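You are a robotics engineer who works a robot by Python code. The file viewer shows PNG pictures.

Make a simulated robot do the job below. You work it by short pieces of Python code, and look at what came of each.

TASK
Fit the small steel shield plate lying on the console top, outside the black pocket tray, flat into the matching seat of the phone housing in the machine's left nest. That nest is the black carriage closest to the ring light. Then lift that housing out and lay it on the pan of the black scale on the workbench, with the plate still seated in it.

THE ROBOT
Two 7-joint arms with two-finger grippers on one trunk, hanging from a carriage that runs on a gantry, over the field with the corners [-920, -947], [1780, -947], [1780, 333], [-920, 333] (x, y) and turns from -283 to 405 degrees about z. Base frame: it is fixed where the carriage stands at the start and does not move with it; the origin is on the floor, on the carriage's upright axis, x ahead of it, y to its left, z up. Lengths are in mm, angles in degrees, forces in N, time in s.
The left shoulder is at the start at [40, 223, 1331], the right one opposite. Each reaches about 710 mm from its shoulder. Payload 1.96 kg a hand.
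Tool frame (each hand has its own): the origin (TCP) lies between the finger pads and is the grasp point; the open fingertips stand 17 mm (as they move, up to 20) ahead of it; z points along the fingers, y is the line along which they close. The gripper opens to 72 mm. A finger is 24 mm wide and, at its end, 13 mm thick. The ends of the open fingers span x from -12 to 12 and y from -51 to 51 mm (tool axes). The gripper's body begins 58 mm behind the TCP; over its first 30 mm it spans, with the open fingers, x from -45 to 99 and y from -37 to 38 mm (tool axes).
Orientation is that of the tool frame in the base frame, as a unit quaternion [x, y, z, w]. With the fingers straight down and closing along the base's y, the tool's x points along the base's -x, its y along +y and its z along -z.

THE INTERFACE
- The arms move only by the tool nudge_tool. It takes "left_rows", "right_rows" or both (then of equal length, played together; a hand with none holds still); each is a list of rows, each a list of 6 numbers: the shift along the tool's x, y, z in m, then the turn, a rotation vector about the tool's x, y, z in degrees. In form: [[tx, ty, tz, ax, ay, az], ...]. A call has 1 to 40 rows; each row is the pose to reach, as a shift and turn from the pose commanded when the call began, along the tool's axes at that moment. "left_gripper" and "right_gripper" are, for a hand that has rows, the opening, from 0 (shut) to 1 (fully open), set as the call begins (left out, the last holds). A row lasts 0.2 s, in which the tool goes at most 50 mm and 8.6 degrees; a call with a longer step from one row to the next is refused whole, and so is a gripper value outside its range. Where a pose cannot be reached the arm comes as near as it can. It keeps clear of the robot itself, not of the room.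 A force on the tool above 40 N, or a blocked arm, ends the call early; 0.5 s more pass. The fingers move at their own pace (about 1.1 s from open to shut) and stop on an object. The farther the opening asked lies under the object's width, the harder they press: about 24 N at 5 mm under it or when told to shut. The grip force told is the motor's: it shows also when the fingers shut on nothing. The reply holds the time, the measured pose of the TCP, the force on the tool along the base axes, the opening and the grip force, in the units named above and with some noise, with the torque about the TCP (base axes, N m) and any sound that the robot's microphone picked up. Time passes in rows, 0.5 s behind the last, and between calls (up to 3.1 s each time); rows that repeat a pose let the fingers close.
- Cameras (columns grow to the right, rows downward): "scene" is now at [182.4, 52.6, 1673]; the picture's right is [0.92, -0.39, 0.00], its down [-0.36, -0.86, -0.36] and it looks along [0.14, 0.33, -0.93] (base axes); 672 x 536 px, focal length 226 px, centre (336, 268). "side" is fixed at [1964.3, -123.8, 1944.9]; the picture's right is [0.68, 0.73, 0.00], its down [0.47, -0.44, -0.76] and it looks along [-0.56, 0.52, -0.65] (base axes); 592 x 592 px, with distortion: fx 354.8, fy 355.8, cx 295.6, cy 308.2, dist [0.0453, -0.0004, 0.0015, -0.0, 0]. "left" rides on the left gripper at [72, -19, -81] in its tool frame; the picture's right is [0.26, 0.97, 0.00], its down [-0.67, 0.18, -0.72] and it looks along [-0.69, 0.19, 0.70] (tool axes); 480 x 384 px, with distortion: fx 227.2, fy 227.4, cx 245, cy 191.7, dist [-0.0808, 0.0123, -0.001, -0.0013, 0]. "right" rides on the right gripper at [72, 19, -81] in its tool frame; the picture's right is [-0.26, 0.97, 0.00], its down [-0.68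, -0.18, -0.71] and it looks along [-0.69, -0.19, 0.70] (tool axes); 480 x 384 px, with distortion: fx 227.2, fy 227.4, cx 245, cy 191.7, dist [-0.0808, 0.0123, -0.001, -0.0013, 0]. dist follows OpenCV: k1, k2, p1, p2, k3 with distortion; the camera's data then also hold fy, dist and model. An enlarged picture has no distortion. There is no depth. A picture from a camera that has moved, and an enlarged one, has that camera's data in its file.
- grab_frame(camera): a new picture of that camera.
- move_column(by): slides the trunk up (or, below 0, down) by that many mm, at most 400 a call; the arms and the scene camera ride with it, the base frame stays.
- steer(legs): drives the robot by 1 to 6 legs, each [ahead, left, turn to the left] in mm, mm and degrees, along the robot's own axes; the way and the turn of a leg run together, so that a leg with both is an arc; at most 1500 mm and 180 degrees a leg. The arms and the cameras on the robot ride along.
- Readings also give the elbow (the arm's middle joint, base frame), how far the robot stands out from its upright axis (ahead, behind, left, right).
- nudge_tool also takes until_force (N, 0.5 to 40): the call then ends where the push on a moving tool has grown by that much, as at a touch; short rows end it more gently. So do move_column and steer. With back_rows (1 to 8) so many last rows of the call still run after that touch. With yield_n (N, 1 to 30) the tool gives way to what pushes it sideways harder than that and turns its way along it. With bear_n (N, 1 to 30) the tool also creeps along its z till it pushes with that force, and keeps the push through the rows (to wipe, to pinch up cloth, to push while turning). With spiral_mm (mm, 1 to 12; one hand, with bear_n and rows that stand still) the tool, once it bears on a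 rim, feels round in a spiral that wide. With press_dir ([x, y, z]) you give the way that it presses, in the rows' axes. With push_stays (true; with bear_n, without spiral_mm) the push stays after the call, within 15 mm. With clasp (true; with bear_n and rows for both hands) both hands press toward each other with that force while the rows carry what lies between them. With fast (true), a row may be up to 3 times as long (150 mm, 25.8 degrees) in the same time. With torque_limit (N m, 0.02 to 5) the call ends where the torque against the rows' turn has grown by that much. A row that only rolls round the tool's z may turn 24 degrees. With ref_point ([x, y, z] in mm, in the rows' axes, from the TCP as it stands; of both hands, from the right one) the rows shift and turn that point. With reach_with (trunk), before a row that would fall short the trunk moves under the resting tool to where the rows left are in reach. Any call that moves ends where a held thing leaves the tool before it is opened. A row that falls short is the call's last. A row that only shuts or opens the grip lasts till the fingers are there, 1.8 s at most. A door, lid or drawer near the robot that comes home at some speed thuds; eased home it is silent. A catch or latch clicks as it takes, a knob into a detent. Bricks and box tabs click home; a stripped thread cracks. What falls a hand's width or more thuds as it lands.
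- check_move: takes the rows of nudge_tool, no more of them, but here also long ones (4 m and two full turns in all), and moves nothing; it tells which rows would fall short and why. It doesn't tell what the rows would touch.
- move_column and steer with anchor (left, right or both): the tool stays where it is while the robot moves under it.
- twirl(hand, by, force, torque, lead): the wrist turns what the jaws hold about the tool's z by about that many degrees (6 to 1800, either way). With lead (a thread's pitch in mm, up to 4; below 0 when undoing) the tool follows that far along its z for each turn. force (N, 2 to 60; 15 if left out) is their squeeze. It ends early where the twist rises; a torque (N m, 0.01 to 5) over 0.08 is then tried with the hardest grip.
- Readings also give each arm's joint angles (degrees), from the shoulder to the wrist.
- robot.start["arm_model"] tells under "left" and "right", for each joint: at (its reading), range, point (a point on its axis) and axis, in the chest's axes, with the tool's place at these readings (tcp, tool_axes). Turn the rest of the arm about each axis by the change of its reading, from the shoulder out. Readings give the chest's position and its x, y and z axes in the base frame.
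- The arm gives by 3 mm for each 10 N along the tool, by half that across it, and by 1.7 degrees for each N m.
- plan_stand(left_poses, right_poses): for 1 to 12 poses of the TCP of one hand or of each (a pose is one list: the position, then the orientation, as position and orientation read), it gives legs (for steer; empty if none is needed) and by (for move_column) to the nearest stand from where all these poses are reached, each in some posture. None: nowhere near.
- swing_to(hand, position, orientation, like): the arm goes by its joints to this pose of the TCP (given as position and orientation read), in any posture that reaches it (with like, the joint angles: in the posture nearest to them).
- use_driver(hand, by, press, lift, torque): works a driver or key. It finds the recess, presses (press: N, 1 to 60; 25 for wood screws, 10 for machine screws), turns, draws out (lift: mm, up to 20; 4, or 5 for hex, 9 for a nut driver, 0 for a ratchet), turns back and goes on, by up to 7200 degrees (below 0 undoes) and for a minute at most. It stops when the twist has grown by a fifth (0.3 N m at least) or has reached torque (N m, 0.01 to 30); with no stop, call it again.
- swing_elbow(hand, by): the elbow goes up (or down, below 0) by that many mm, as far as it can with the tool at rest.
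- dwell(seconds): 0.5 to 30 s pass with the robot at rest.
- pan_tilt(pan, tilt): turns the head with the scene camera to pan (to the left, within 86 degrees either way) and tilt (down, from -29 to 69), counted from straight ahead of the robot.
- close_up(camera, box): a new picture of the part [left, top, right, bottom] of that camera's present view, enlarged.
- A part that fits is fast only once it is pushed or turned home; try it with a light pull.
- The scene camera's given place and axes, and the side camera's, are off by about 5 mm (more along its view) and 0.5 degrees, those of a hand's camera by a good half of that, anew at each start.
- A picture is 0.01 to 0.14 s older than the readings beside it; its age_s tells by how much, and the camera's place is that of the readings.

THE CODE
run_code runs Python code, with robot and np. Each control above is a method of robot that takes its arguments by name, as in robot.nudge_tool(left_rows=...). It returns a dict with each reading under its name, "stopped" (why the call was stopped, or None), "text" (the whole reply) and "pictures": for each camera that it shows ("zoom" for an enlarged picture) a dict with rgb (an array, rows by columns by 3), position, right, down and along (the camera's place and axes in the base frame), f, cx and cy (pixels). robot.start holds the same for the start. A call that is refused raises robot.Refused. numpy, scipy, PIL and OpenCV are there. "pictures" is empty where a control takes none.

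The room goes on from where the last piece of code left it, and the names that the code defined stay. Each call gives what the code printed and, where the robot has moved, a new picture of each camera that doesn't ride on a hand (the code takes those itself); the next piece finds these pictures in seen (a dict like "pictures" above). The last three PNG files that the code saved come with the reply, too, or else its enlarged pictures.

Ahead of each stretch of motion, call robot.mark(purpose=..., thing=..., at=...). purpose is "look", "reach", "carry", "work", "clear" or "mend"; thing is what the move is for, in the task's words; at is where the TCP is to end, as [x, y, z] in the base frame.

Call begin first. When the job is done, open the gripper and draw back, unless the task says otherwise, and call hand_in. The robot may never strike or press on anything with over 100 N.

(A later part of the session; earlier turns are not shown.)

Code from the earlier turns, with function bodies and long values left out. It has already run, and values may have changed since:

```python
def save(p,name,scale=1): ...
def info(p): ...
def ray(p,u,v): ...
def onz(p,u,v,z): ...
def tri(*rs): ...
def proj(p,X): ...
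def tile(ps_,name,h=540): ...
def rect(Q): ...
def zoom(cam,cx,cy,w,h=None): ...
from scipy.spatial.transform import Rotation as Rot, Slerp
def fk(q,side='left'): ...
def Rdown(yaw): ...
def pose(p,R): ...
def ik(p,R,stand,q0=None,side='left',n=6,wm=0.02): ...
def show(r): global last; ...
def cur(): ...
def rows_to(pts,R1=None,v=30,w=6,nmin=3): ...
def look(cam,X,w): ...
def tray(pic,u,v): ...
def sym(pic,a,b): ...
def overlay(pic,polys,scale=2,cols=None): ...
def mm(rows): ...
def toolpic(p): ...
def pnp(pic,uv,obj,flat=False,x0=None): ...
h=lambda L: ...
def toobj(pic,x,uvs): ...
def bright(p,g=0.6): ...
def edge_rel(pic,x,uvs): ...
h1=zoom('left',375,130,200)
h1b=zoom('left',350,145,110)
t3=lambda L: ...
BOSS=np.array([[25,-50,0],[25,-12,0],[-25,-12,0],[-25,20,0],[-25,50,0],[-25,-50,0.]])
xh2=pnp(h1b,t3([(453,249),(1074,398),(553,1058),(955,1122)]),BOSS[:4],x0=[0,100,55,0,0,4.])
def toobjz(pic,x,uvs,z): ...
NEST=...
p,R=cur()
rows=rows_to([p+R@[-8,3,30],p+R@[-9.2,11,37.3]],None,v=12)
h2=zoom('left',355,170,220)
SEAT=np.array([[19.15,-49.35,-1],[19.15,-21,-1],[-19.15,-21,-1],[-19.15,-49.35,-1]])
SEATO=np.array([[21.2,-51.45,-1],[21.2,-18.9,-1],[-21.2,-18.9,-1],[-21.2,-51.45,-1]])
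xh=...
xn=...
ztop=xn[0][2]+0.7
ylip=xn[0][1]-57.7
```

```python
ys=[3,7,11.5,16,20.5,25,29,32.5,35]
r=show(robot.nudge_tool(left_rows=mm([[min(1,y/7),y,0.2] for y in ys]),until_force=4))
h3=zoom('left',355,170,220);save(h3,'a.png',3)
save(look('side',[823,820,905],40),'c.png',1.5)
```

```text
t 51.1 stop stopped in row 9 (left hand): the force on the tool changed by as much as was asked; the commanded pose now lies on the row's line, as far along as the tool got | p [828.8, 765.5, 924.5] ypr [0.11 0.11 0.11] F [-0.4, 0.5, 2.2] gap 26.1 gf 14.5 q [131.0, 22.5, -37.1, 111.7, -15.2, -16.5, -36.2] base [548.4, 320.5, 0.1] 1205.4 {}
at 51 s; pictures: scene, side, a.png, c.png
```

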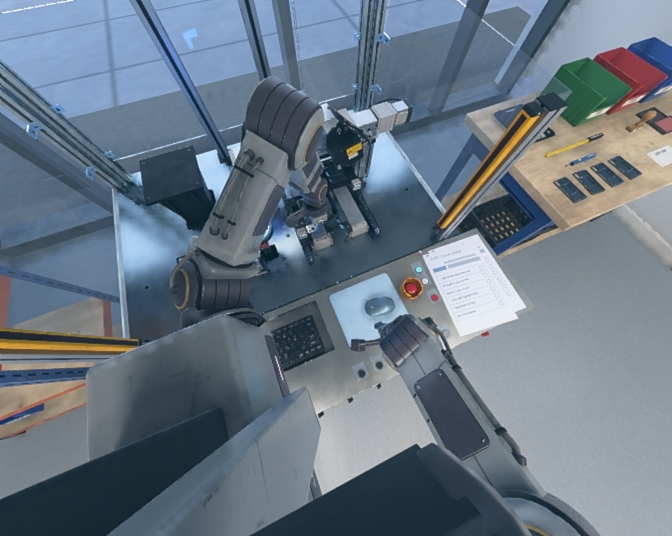

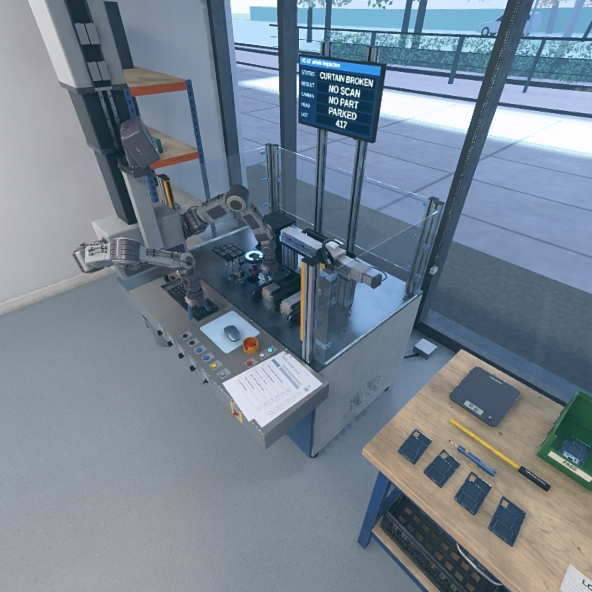

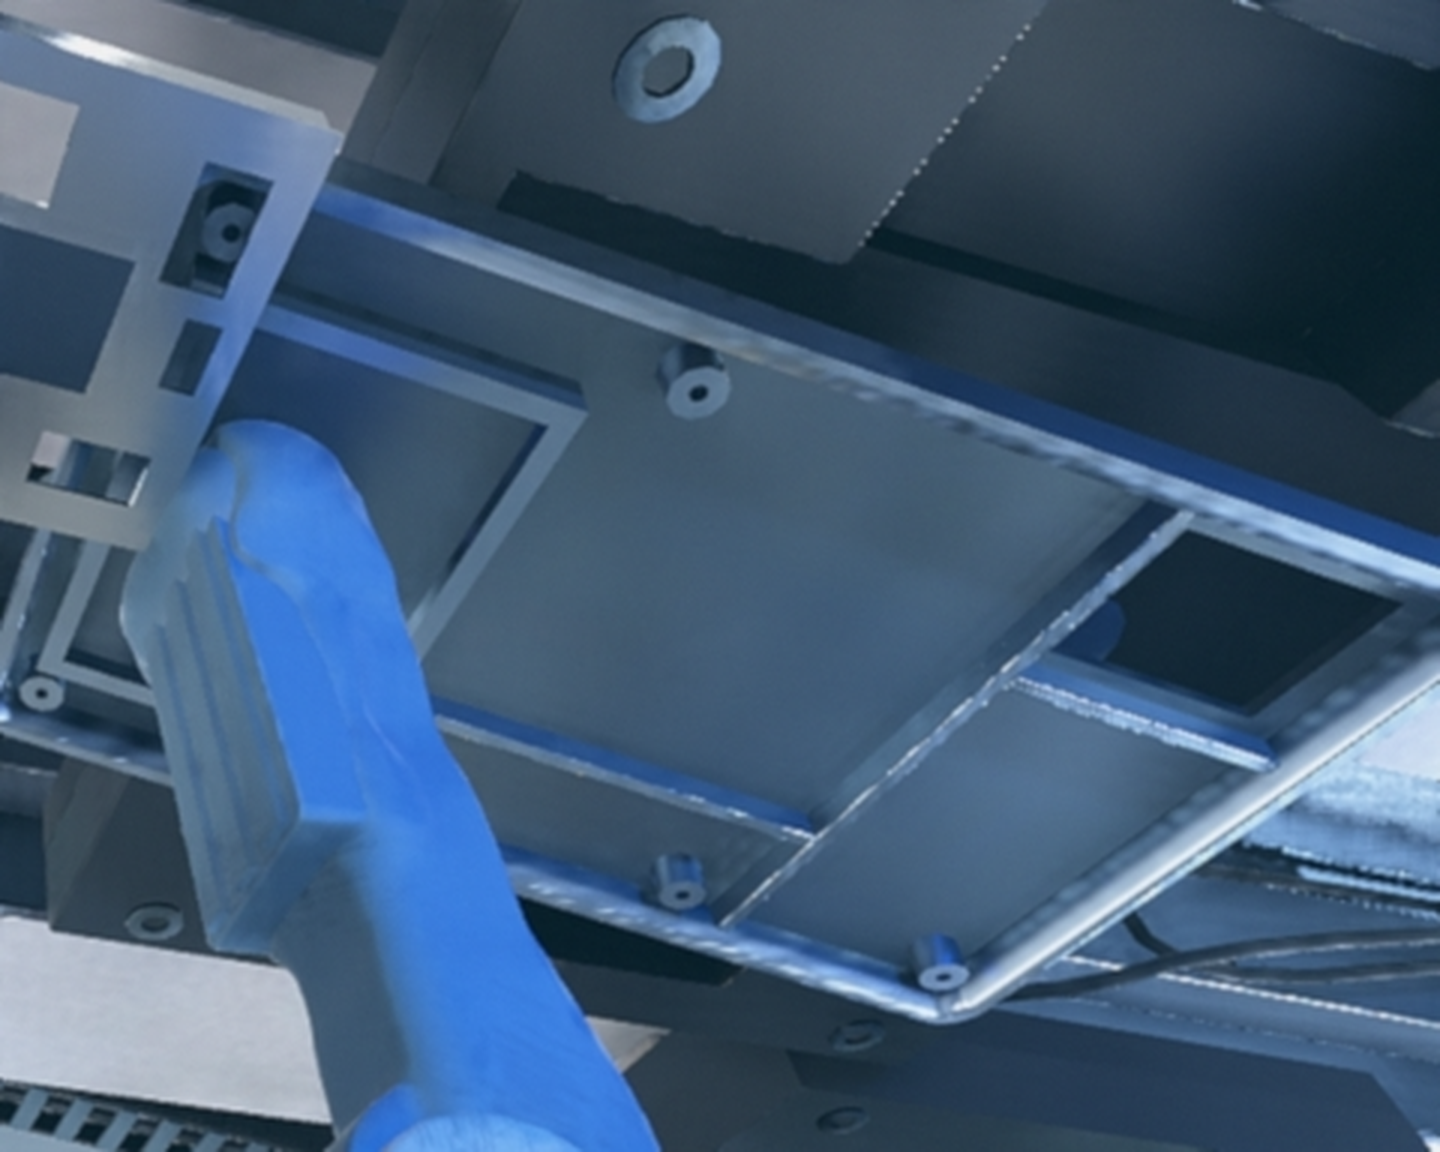

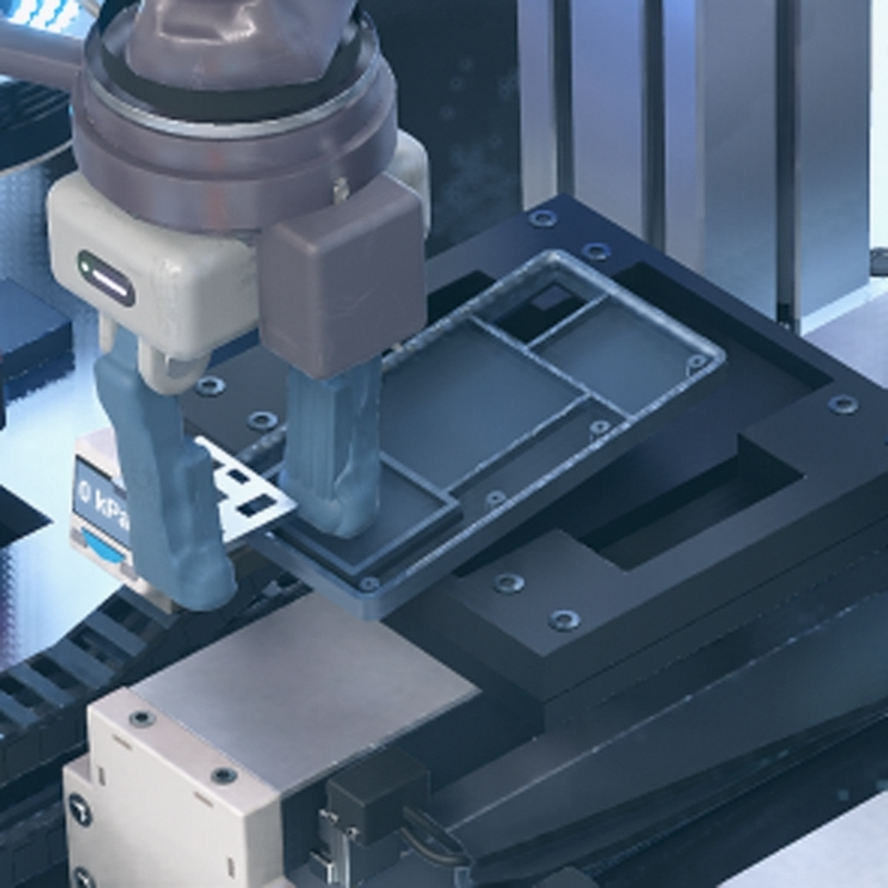

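```python
xh3=pnp(h3,t3([(231,233),(698,393),(683,895),(943,977),(41,694),(546,426),(590,413),(63,659)]),np.vstack([BOSS[[0,1,3,4,5]],SEAT[1],SEATO[1],SEAT[3]]),x0=[0,60,5,0,0,-10.]);print(xh3)
xn3=pnp(h3,t3([(667,69),(154,921),(857,1035),(846,263),(519,172)]),np.array([[43,-51,0],[-61.8,-51,0],[-61.8,51.5,0],[33.1,-27.5,.7],[33.1,-57.5,.7]]),x0=[0,90,18,0,0,0.]);print(xn3)
def app(x,P): return Rot.from_euler('ZYX',x[3:],degrees=True).apply(P)+x[:3]
print(app(xh3[0],[[0,-55,-1],[0,-55,6],[0,-21,-1],[0,-21,4],[0,0,3],[0,55,6]]))
for z in (5,6,7):print(z,toobjz(h3,xh3[0],t3([(880,352),(1400,518)]),z))
print(toobjz(h3,xh3[0],t3([(700,305)]),-1))
print(toobjz(h3,xn3[0],t3([(480,90)]),0.7))
save(look('scene',[823,810,905],60),'a.png',1.5)
save(robot.grab_frame(camera='left')['pictures']['left'],'b.png',2)
```

```text
(array([ 6.55, 59.37,  6.73, -0.15,  0.03, -9.57]), 0.48)
(array([ 6.28, 87.68, 18.91,  0.22, -1.06,  0.23]), 1.69)
[[  6.41   4.97  14.89]
 [  6.42   6.13  21.79]
 [  6.5   38.5    9.24]
 [  6.5   39.33  14.17]
 [  6.55  59.87   9.69]
 [  6.69 114.6    3.5 ]]
5 [[30.55  0.74]
 [31.65 44.97]]
6 [[30.21  1.35]
 [31.32 46.  ]]
7 [[29.87  1.95]
 [30.99 47.03]]
[[ 31.53 -16.44]]
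[[ 37.71 -62.94]]
at 51 s; pictures: a.png, b.png
```

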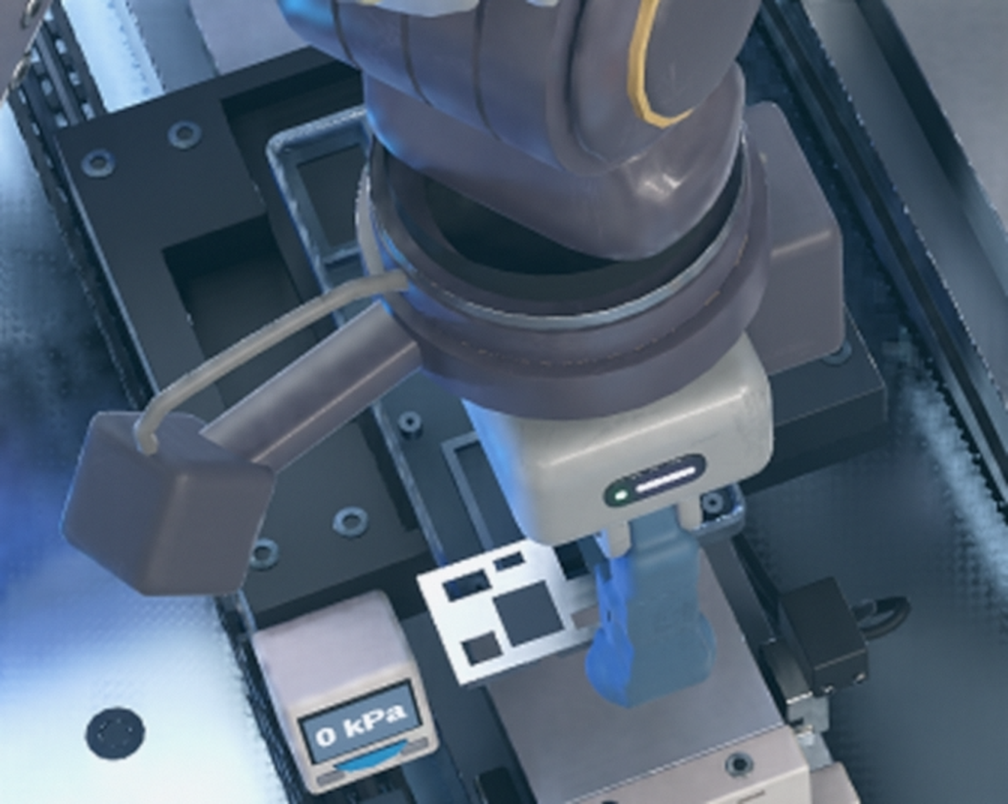

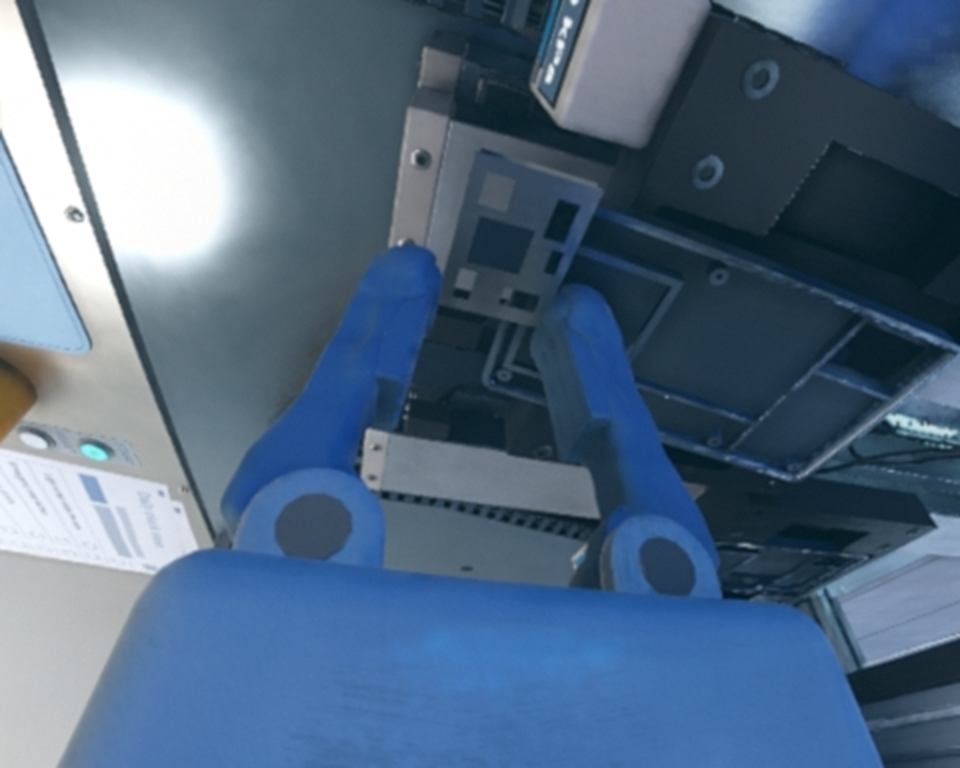

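```python
robot.mark(purpose='mend',thing='phone housing',at=[829,772,921])
r=show(robot.nudge_tool(left_rows=mm([[0,0,-z] for z in (0.6,1.2,1.8,2.5,3.4,5.2,8)])))
h4=zoom('left',355,170,220);save(h4,'a.png',3)
save(look('side',[823,820,905],40),'c.png',1.5)
```

```text
t 53.0 stop None | p [825.9, 766.3, 929.1] ypr [0.11 0.11 0.  ] F [-0.6, -0.3, 0.0] gap 26.1 gf 14.7 q [132.4, 22.0, -38.0, 112.4, -15.4, -17.3, -36.5] base [548.4, 320.4, 0.1] 1205.4 {}
at 53 s; pictures: scene, side, a.png, c.png
```

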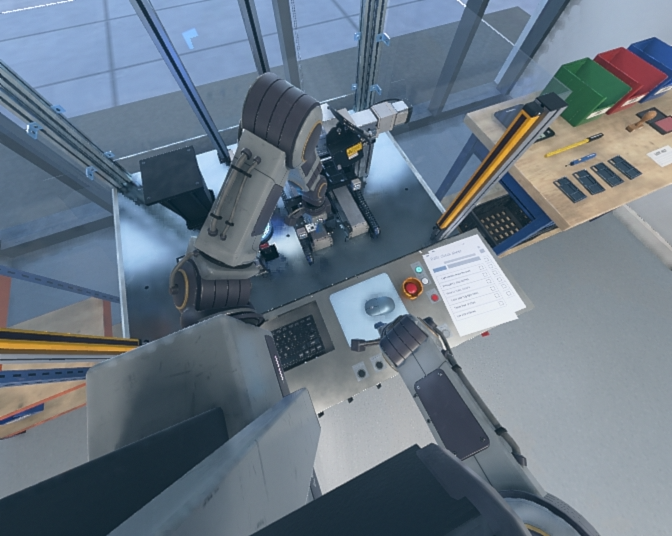

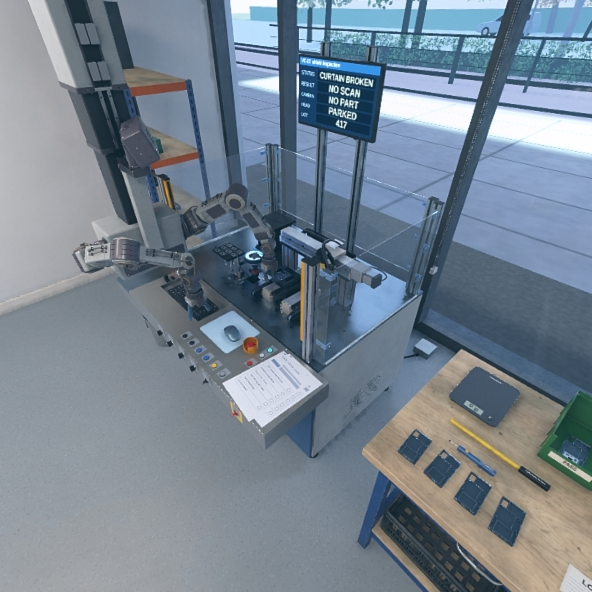

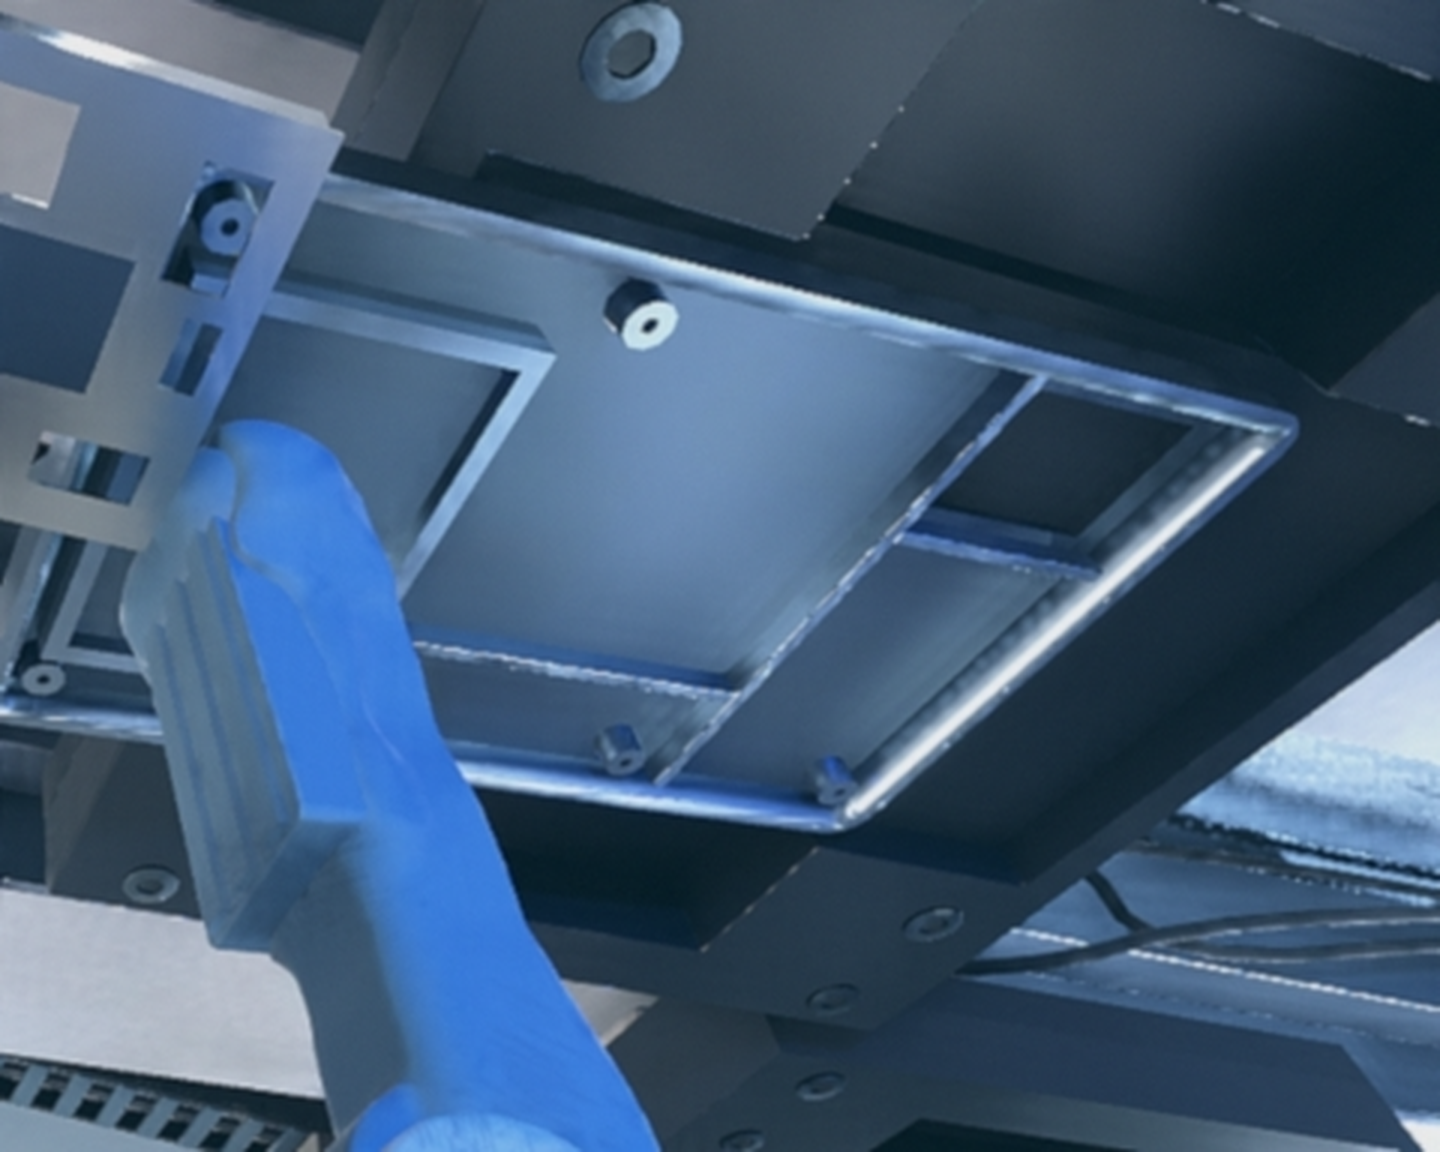

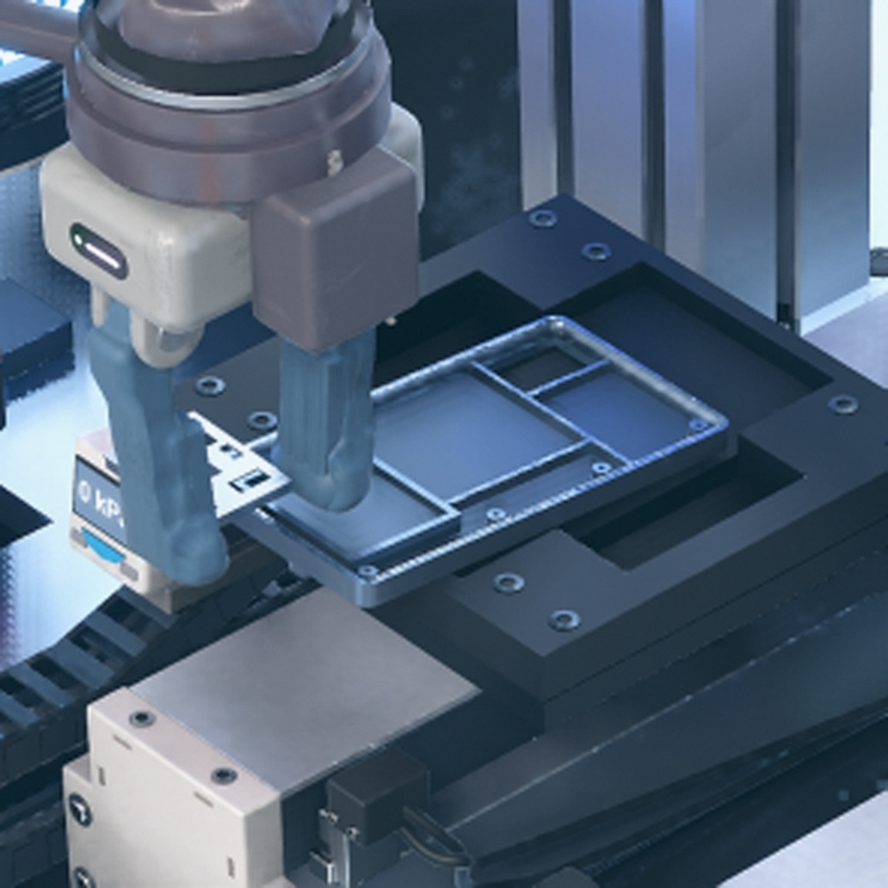

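```python
xh4=pnp(h4,t3([(229,227),(650,326),(627,762),(838,793),(43,679),(518,372),(557,356),(70,646)]),np.vstack([BOSS[[0,1,3,4,5]],SEAT[1],SEATO[1],SEAT[3]]),x0=[0,60,20,0,0,4.]);print(xh4)
xn4=pnp(h4,t3([(631,52),(151,885),(833,998),(934,923),(805,238),(488,151),(1022,885),(700,950)]),np.array([[43,-51,0],[-61.8,-51,0],[-61.8,51.5,0],[-43,51.5,0],[33.1,-27.5,.7],[33.1,-57.5,.7],[-33.1,58,.7],[-56.5,27.5,.7]]),x0=[0,90,18,0,0,0.]);print(xn4)
W=app(xh4[0],[[0,-55,-1],[0,-55,6]]);L=app(xn4[0],[[0,-57.7,.7]]);print(W,L)
dz=L[0,2]-14.7;dy=W[0,1]-28-4;dx=xh4[0][0]-6.7;print(dx,dy,dz)
assert W[0,2]>15.5 and 8<dz<13
rows=[[0,-3,-1],[dx*.3,-9,-1.5],[dx*.6,-16,-1.2],[dx,dy+4.5,0],[dx,dy+1,3],[dx,dy,dz-3],[dx,dy,dz]]
r=show(robot.nudge_tool(left_rows=mm(rows)))
h5=zoom('left',355,170,220);save(h5,'a.png',3)
save(look('side',[823,790,905],36),'c.png',1.5)
```

```text
(array([ 5.47, 60.66, 21.92, -0.1 , -0.03,  4.11]), 0.57)
(array([ 5.33, 87.6 , 24.93,  0.13, -0.79,  0.05]), 1.55)
[[ 5.38  5.87 16.98]
 [ 5.37  5.37 23.96]] [[ 5.45 29.9  25.58]]
-1.2300000000000004 -26.12680543862468 10.879585239151812
t 54.8 stop None | p [828.3, 740.4, 920.1] ypr [0.11 0.11 0.  ] F [-0.6, 0.7, -0.1] gap 26.1 gf 13.6 q [130.9, 19.8, -34.1, 115.7, -14.2, -13.4, -33.6] base [548.4, 320.4, 0.1] 1205.5 {}
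at 55 s; pictures: scene, side, a.png, c.png
```

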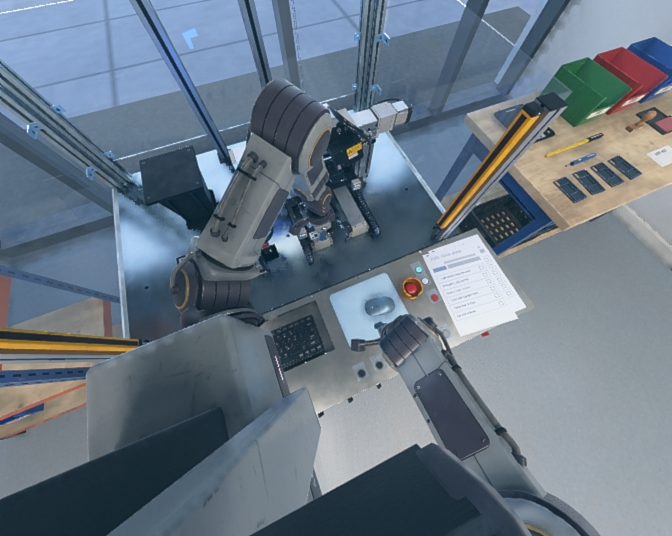

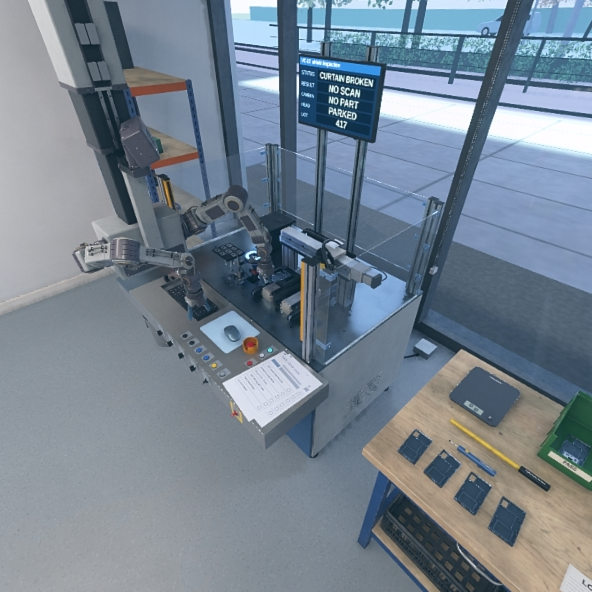

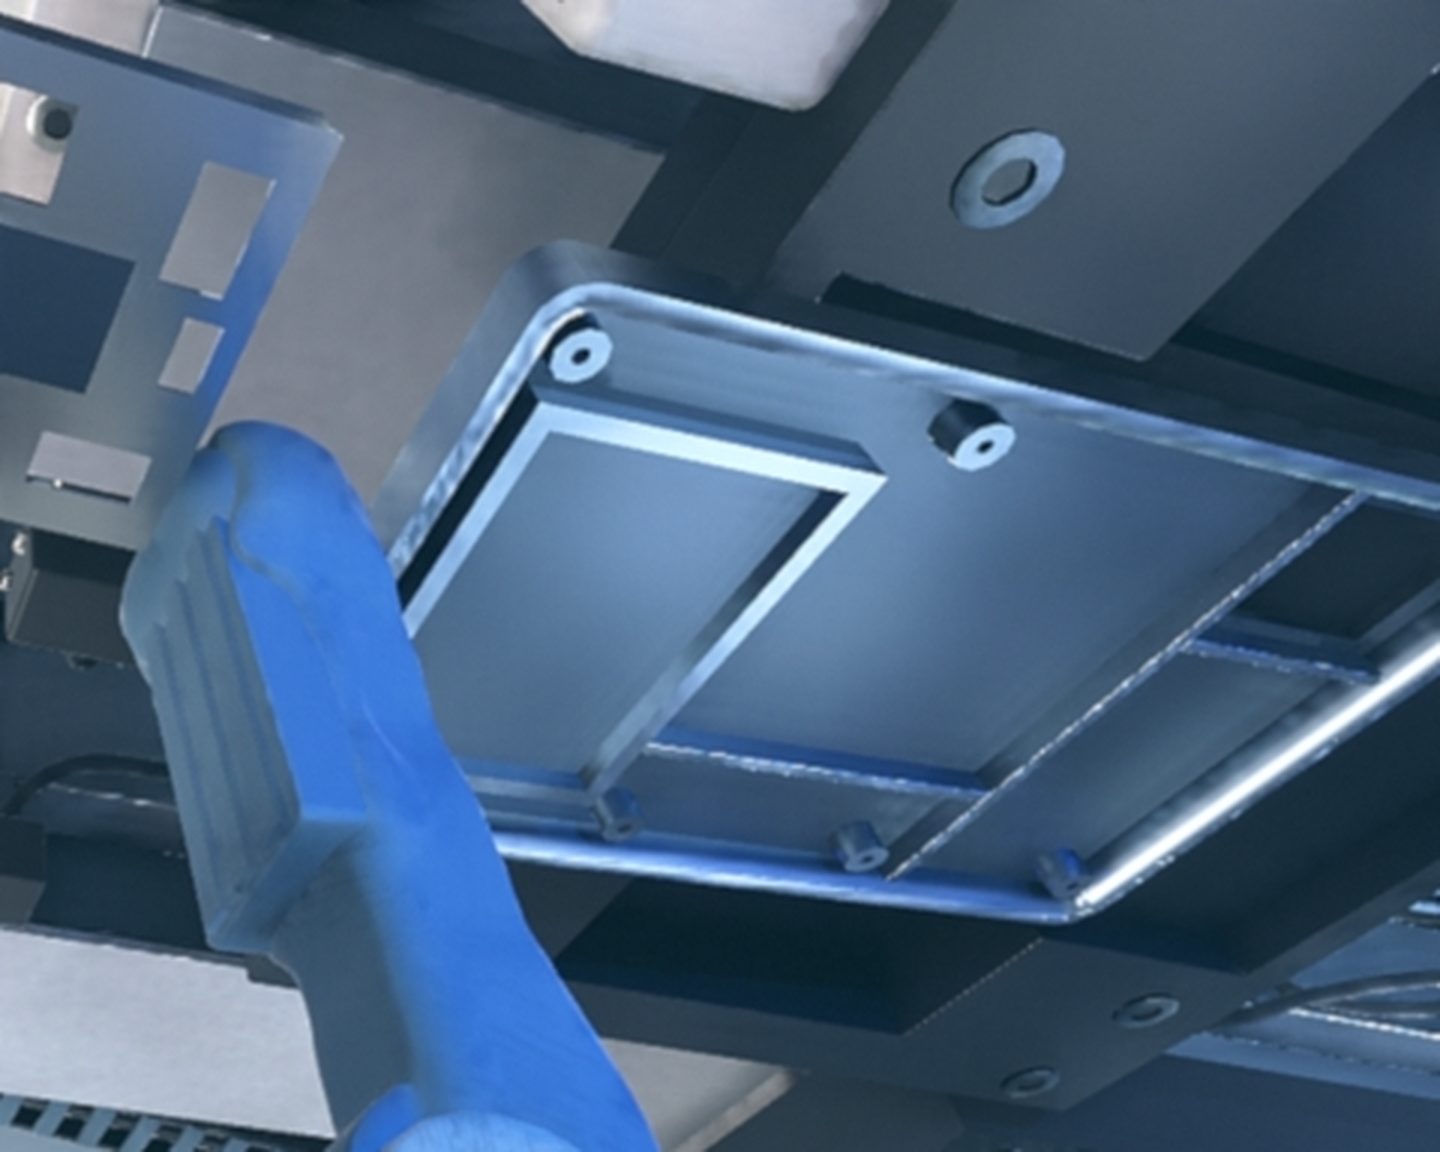

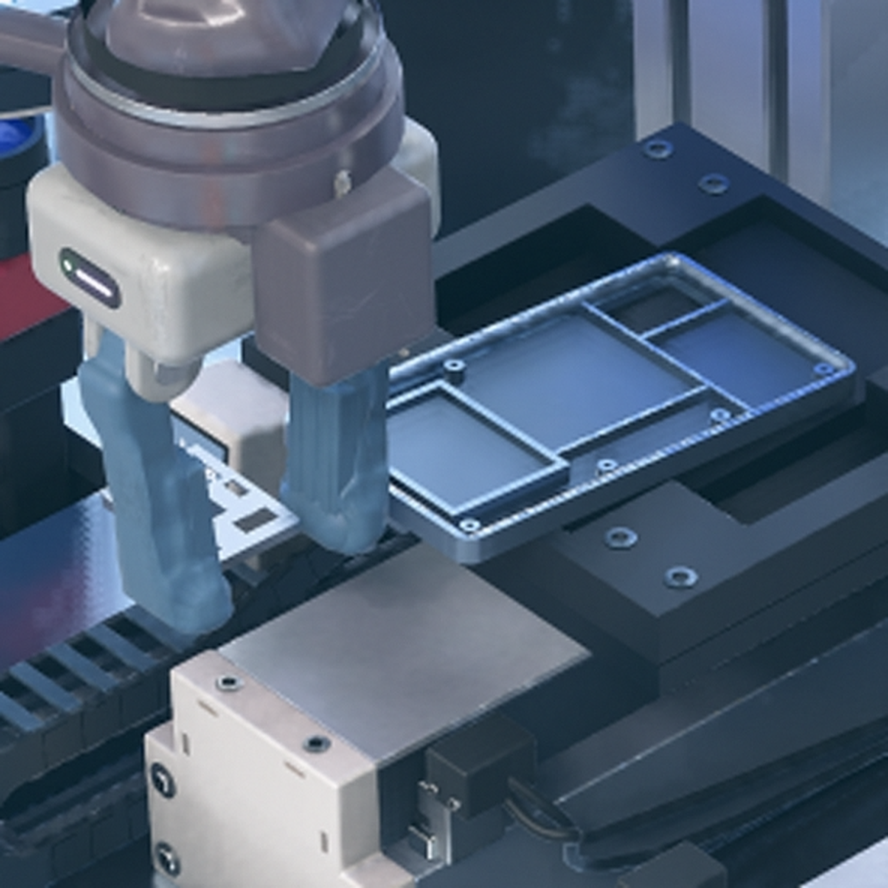

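```python
xh5=pnp(h5,t3([(581,355),(984,446),(625,827),(868,858),(554,430),(847,494),(542,403),(888,478)]),np.vstack([BOSS[:4],SEAT[:2],SEATO[:2]]),x0=[0,100,15,0,0,4.]);print(xh5)
xn5=pnp(h5,t3([(1008,178),(1147,1011),(1030,1083),(1145,360),(836,273),(904,1035),(1246,973)]),np.array([[43,-51,0],[-43,51.5,0],[-61.8,51.5,0],[33.1,-27.5,.7],[33.1,-57.5,.7],[-56.5,27.5,.7],[-33.1,58,.7]]),x0=[0,120,18,0,0,0.]);print(xn5)
W=app(xh5[0],[[0,-55,-1],[0,-55,6]]);L=app(xn5[0],[[0,-57.7,.7]]);print(W,L)
dz=W[0,2]-4.8;print(dz);assert 0<dz<4
r=show(robot.nudge_tool(left_rows=mm([[0,1.5,dz*.7],[0,4.5,dz],[0,8,dz],[0,12,dz],[0,15.5,dz],[0,18,dz]]),until_force=4))
h6=zoom('left',355,170,220);save(h6,'a.png',3)
save(look('side',[823,810,905],36),'c.png',1.5)
```

```text
(array([ 7.06, 87.04, 12.2 , -0.05, -0.05,  4.07]), 0.53)
(array([  6.93, 114.01,  15.  ,   0.19,  -0.67,  -0.21]), 1.27)
[[ 7.02 32.25  7.3 ]
 [ 7.01 31.75 14.28]] [[ 7.11 56.31 15.91]]
2.498889115954965
t 56.5 stop None | p [828.4, 756.8, 916.3] ypr [0.11 0.11 0.  ] F [-0.4, -1.1, 0.2] gap 26.1 gf 14.3 q [130.1, 21.9, -35.8, 112.8, -15.0, -14.9, -35.3] base [548.4, 320.4, 0.1] 1205.5 {}
at 57 s; pictures: scene, side, a.png, c.png
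```

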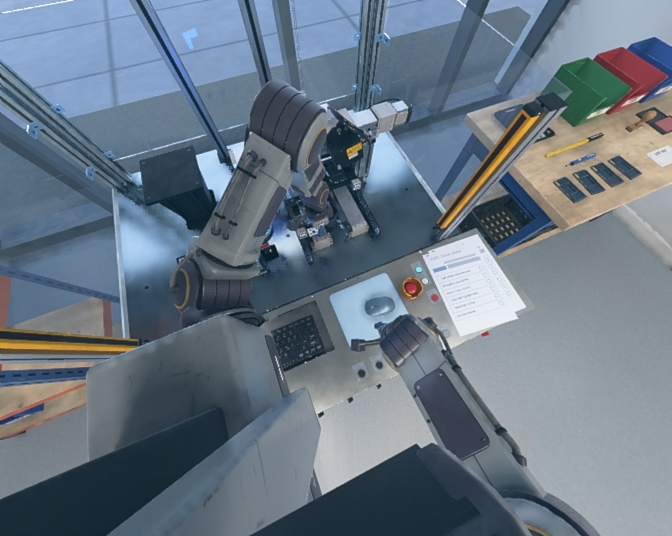

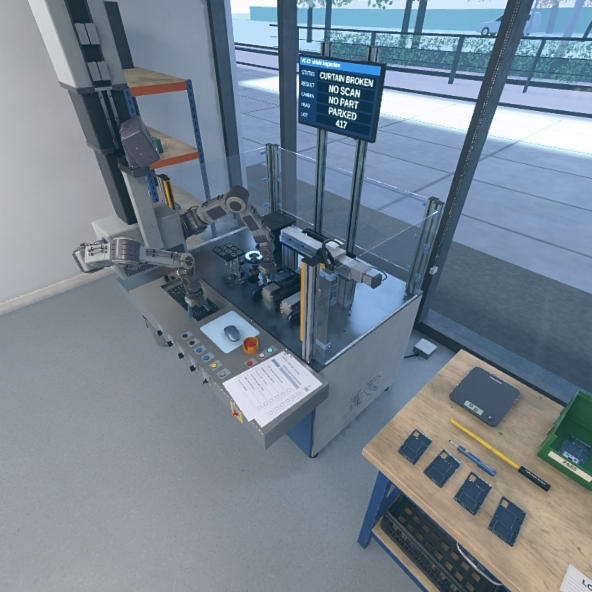

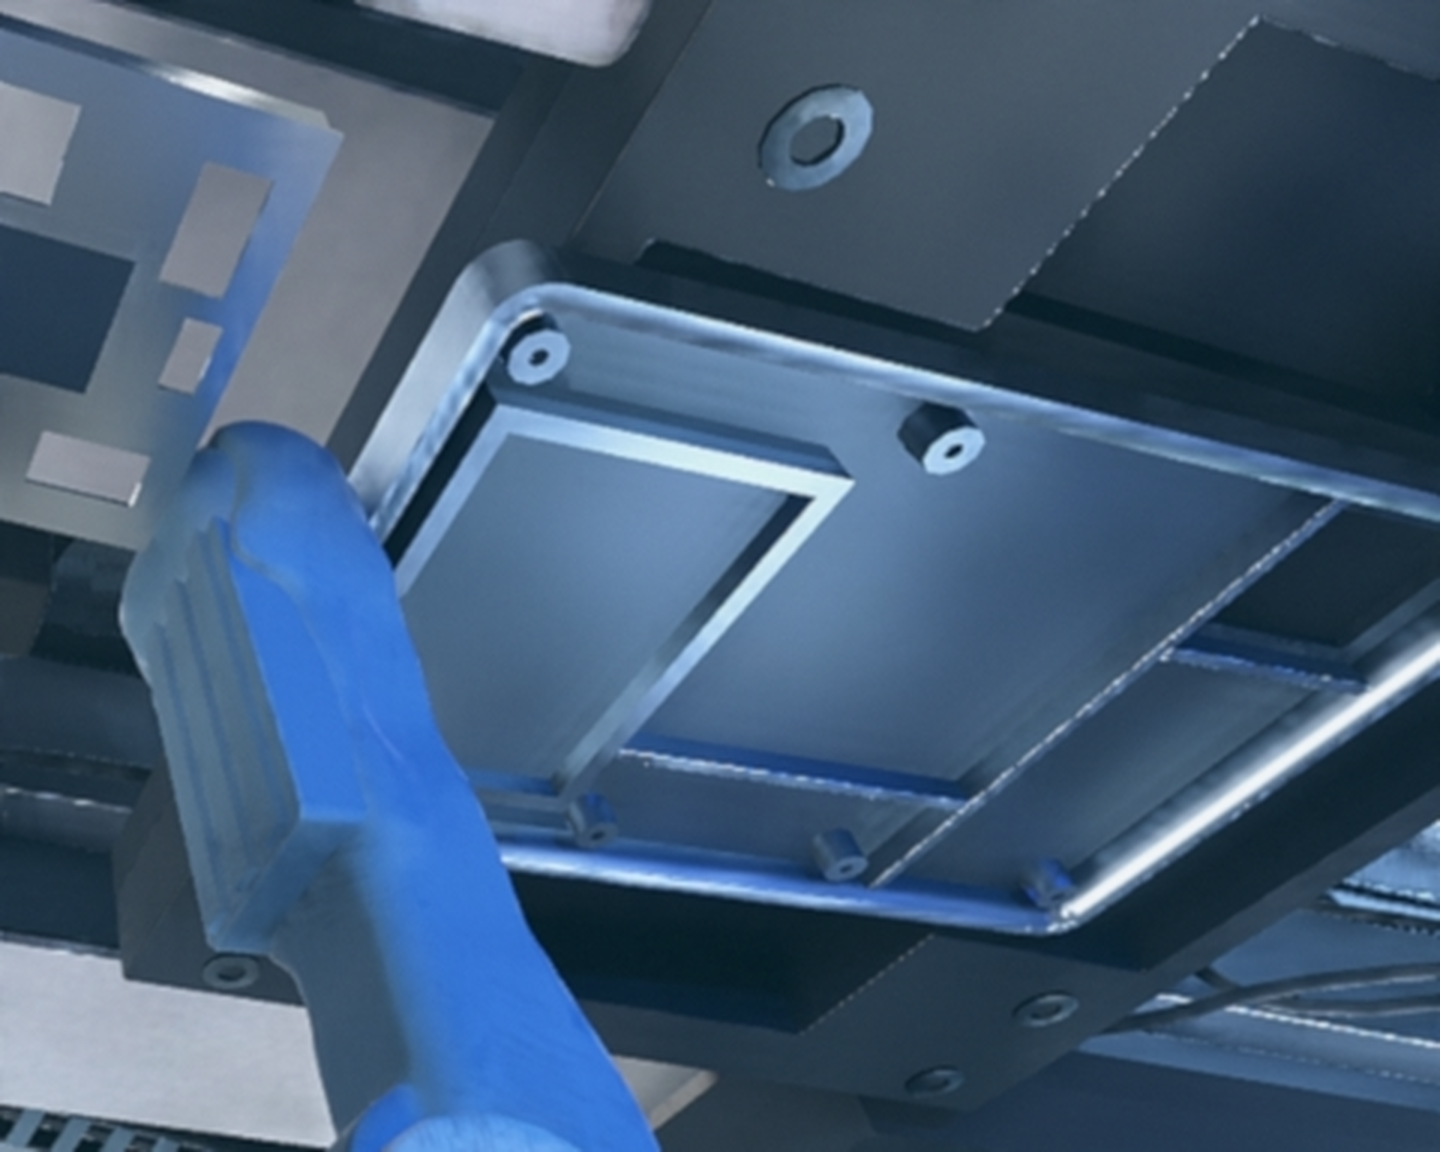

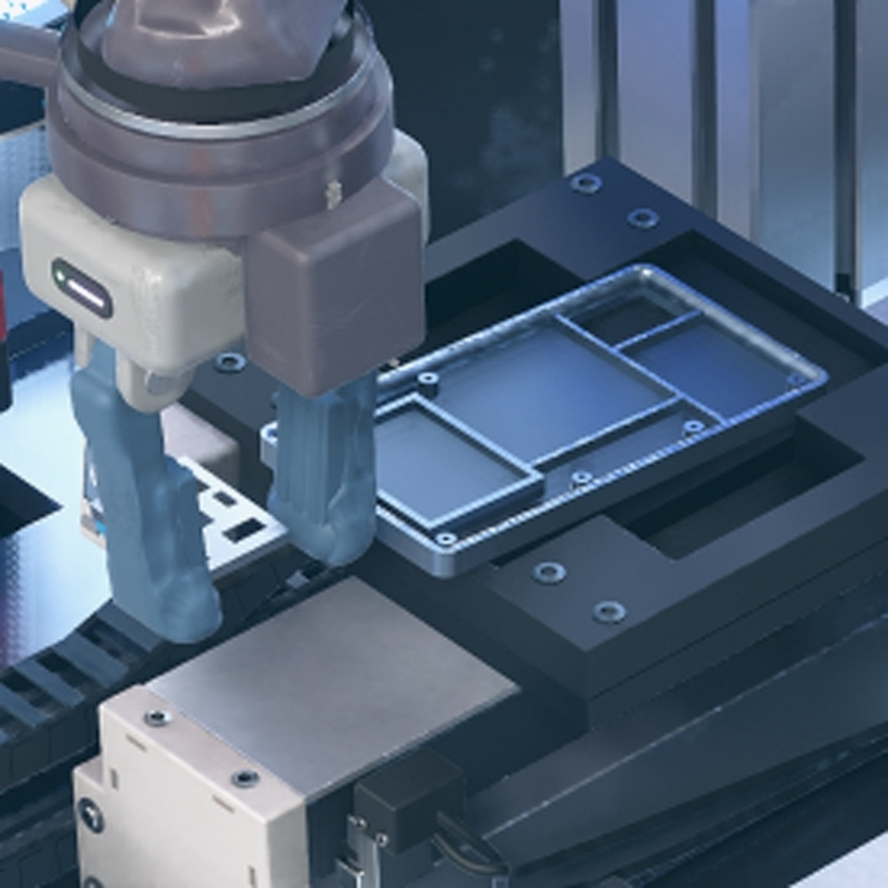

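```python
xh6=pnp(h6,t3([(539,357),(953,451),(597,835),(846,868),(510,434),(812,499),(498,406),(855,482)]),np.vstack([BOSS[:4],SEAT[:2],SEATO[:2]]),x0=[0,100,15,0,0,4.]);print(xh6)
xn6=pnp(h6,t3([(816,138),(1046,1010),(935,1081),(230,972),(981,330),(650,241),(802,1032),(1145,970),(1256,18)]),np.array([[43,-51,0],[-43,51.5,0],[-61.8,51.5,0],[-61.8,-51,0],[33.1,-27.5,.7],[33.1,-57.5,.7],[-56.5,27.5,.7],[-33.1,58,.7],[56.5,-27.5,.7]]),x0=[0,120,18,0,0,0.]);print(xn6)
W=app(xh6[0],[[0,-55,-1],[0,-55,7]]);L=app(xn6[0],[[0,-57.7,.7]]);print(W,L)
dy=L[0,1]-W[1,1]+2.0;dz=L[0,2]-14.9;print(dy,dz)
assert 8<dy<16 and -3<dz<0.5
r=show(robot.nudge_tool(left_rows=mm([[0,dy*f,dz*min(1,f*1.7)] for f in (0.18,0.42,0.66,0.86,1)]),until_force=4))
h7=zoom('left',355,170,220);save(h7,'a.png',3)
save(look('side',[823,820,905],36),'c.png',1.5)
```

```text
(array([ 6.87, 83.09, 10.26, -0.16,  0.03,  3.66]), 0.56)
(array([ 6.87, 96.16, 11.99,  0.02, -0.48,  0.2 ]), 1.45)
[[ 6.71 28.27  5.75]
 [ 6.72 27.76 13.73]] [[ 6.89 38.46 12.49]]
12.70237225946346 -2.411432347509148
t 58.3 stop stopped in row 5 (left hand): the force on the tool changed by as much as was asked; the commanded pose now lies on the row's line, as far along as the tool got | p [827.8, 767.3, 918.2] ypr [0.11 0.11 0.11] F [-0.7, -0.4, 0.8] gap 26.1 gf 14.9 q [130.1, 23.1, -37.0, 111.0, -15.5, -16.3, -36.3] base [548.4, 320.5, 0.1] 1205.4 {}
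at 58 s; pictures: scene, side, a.png, c.png
```

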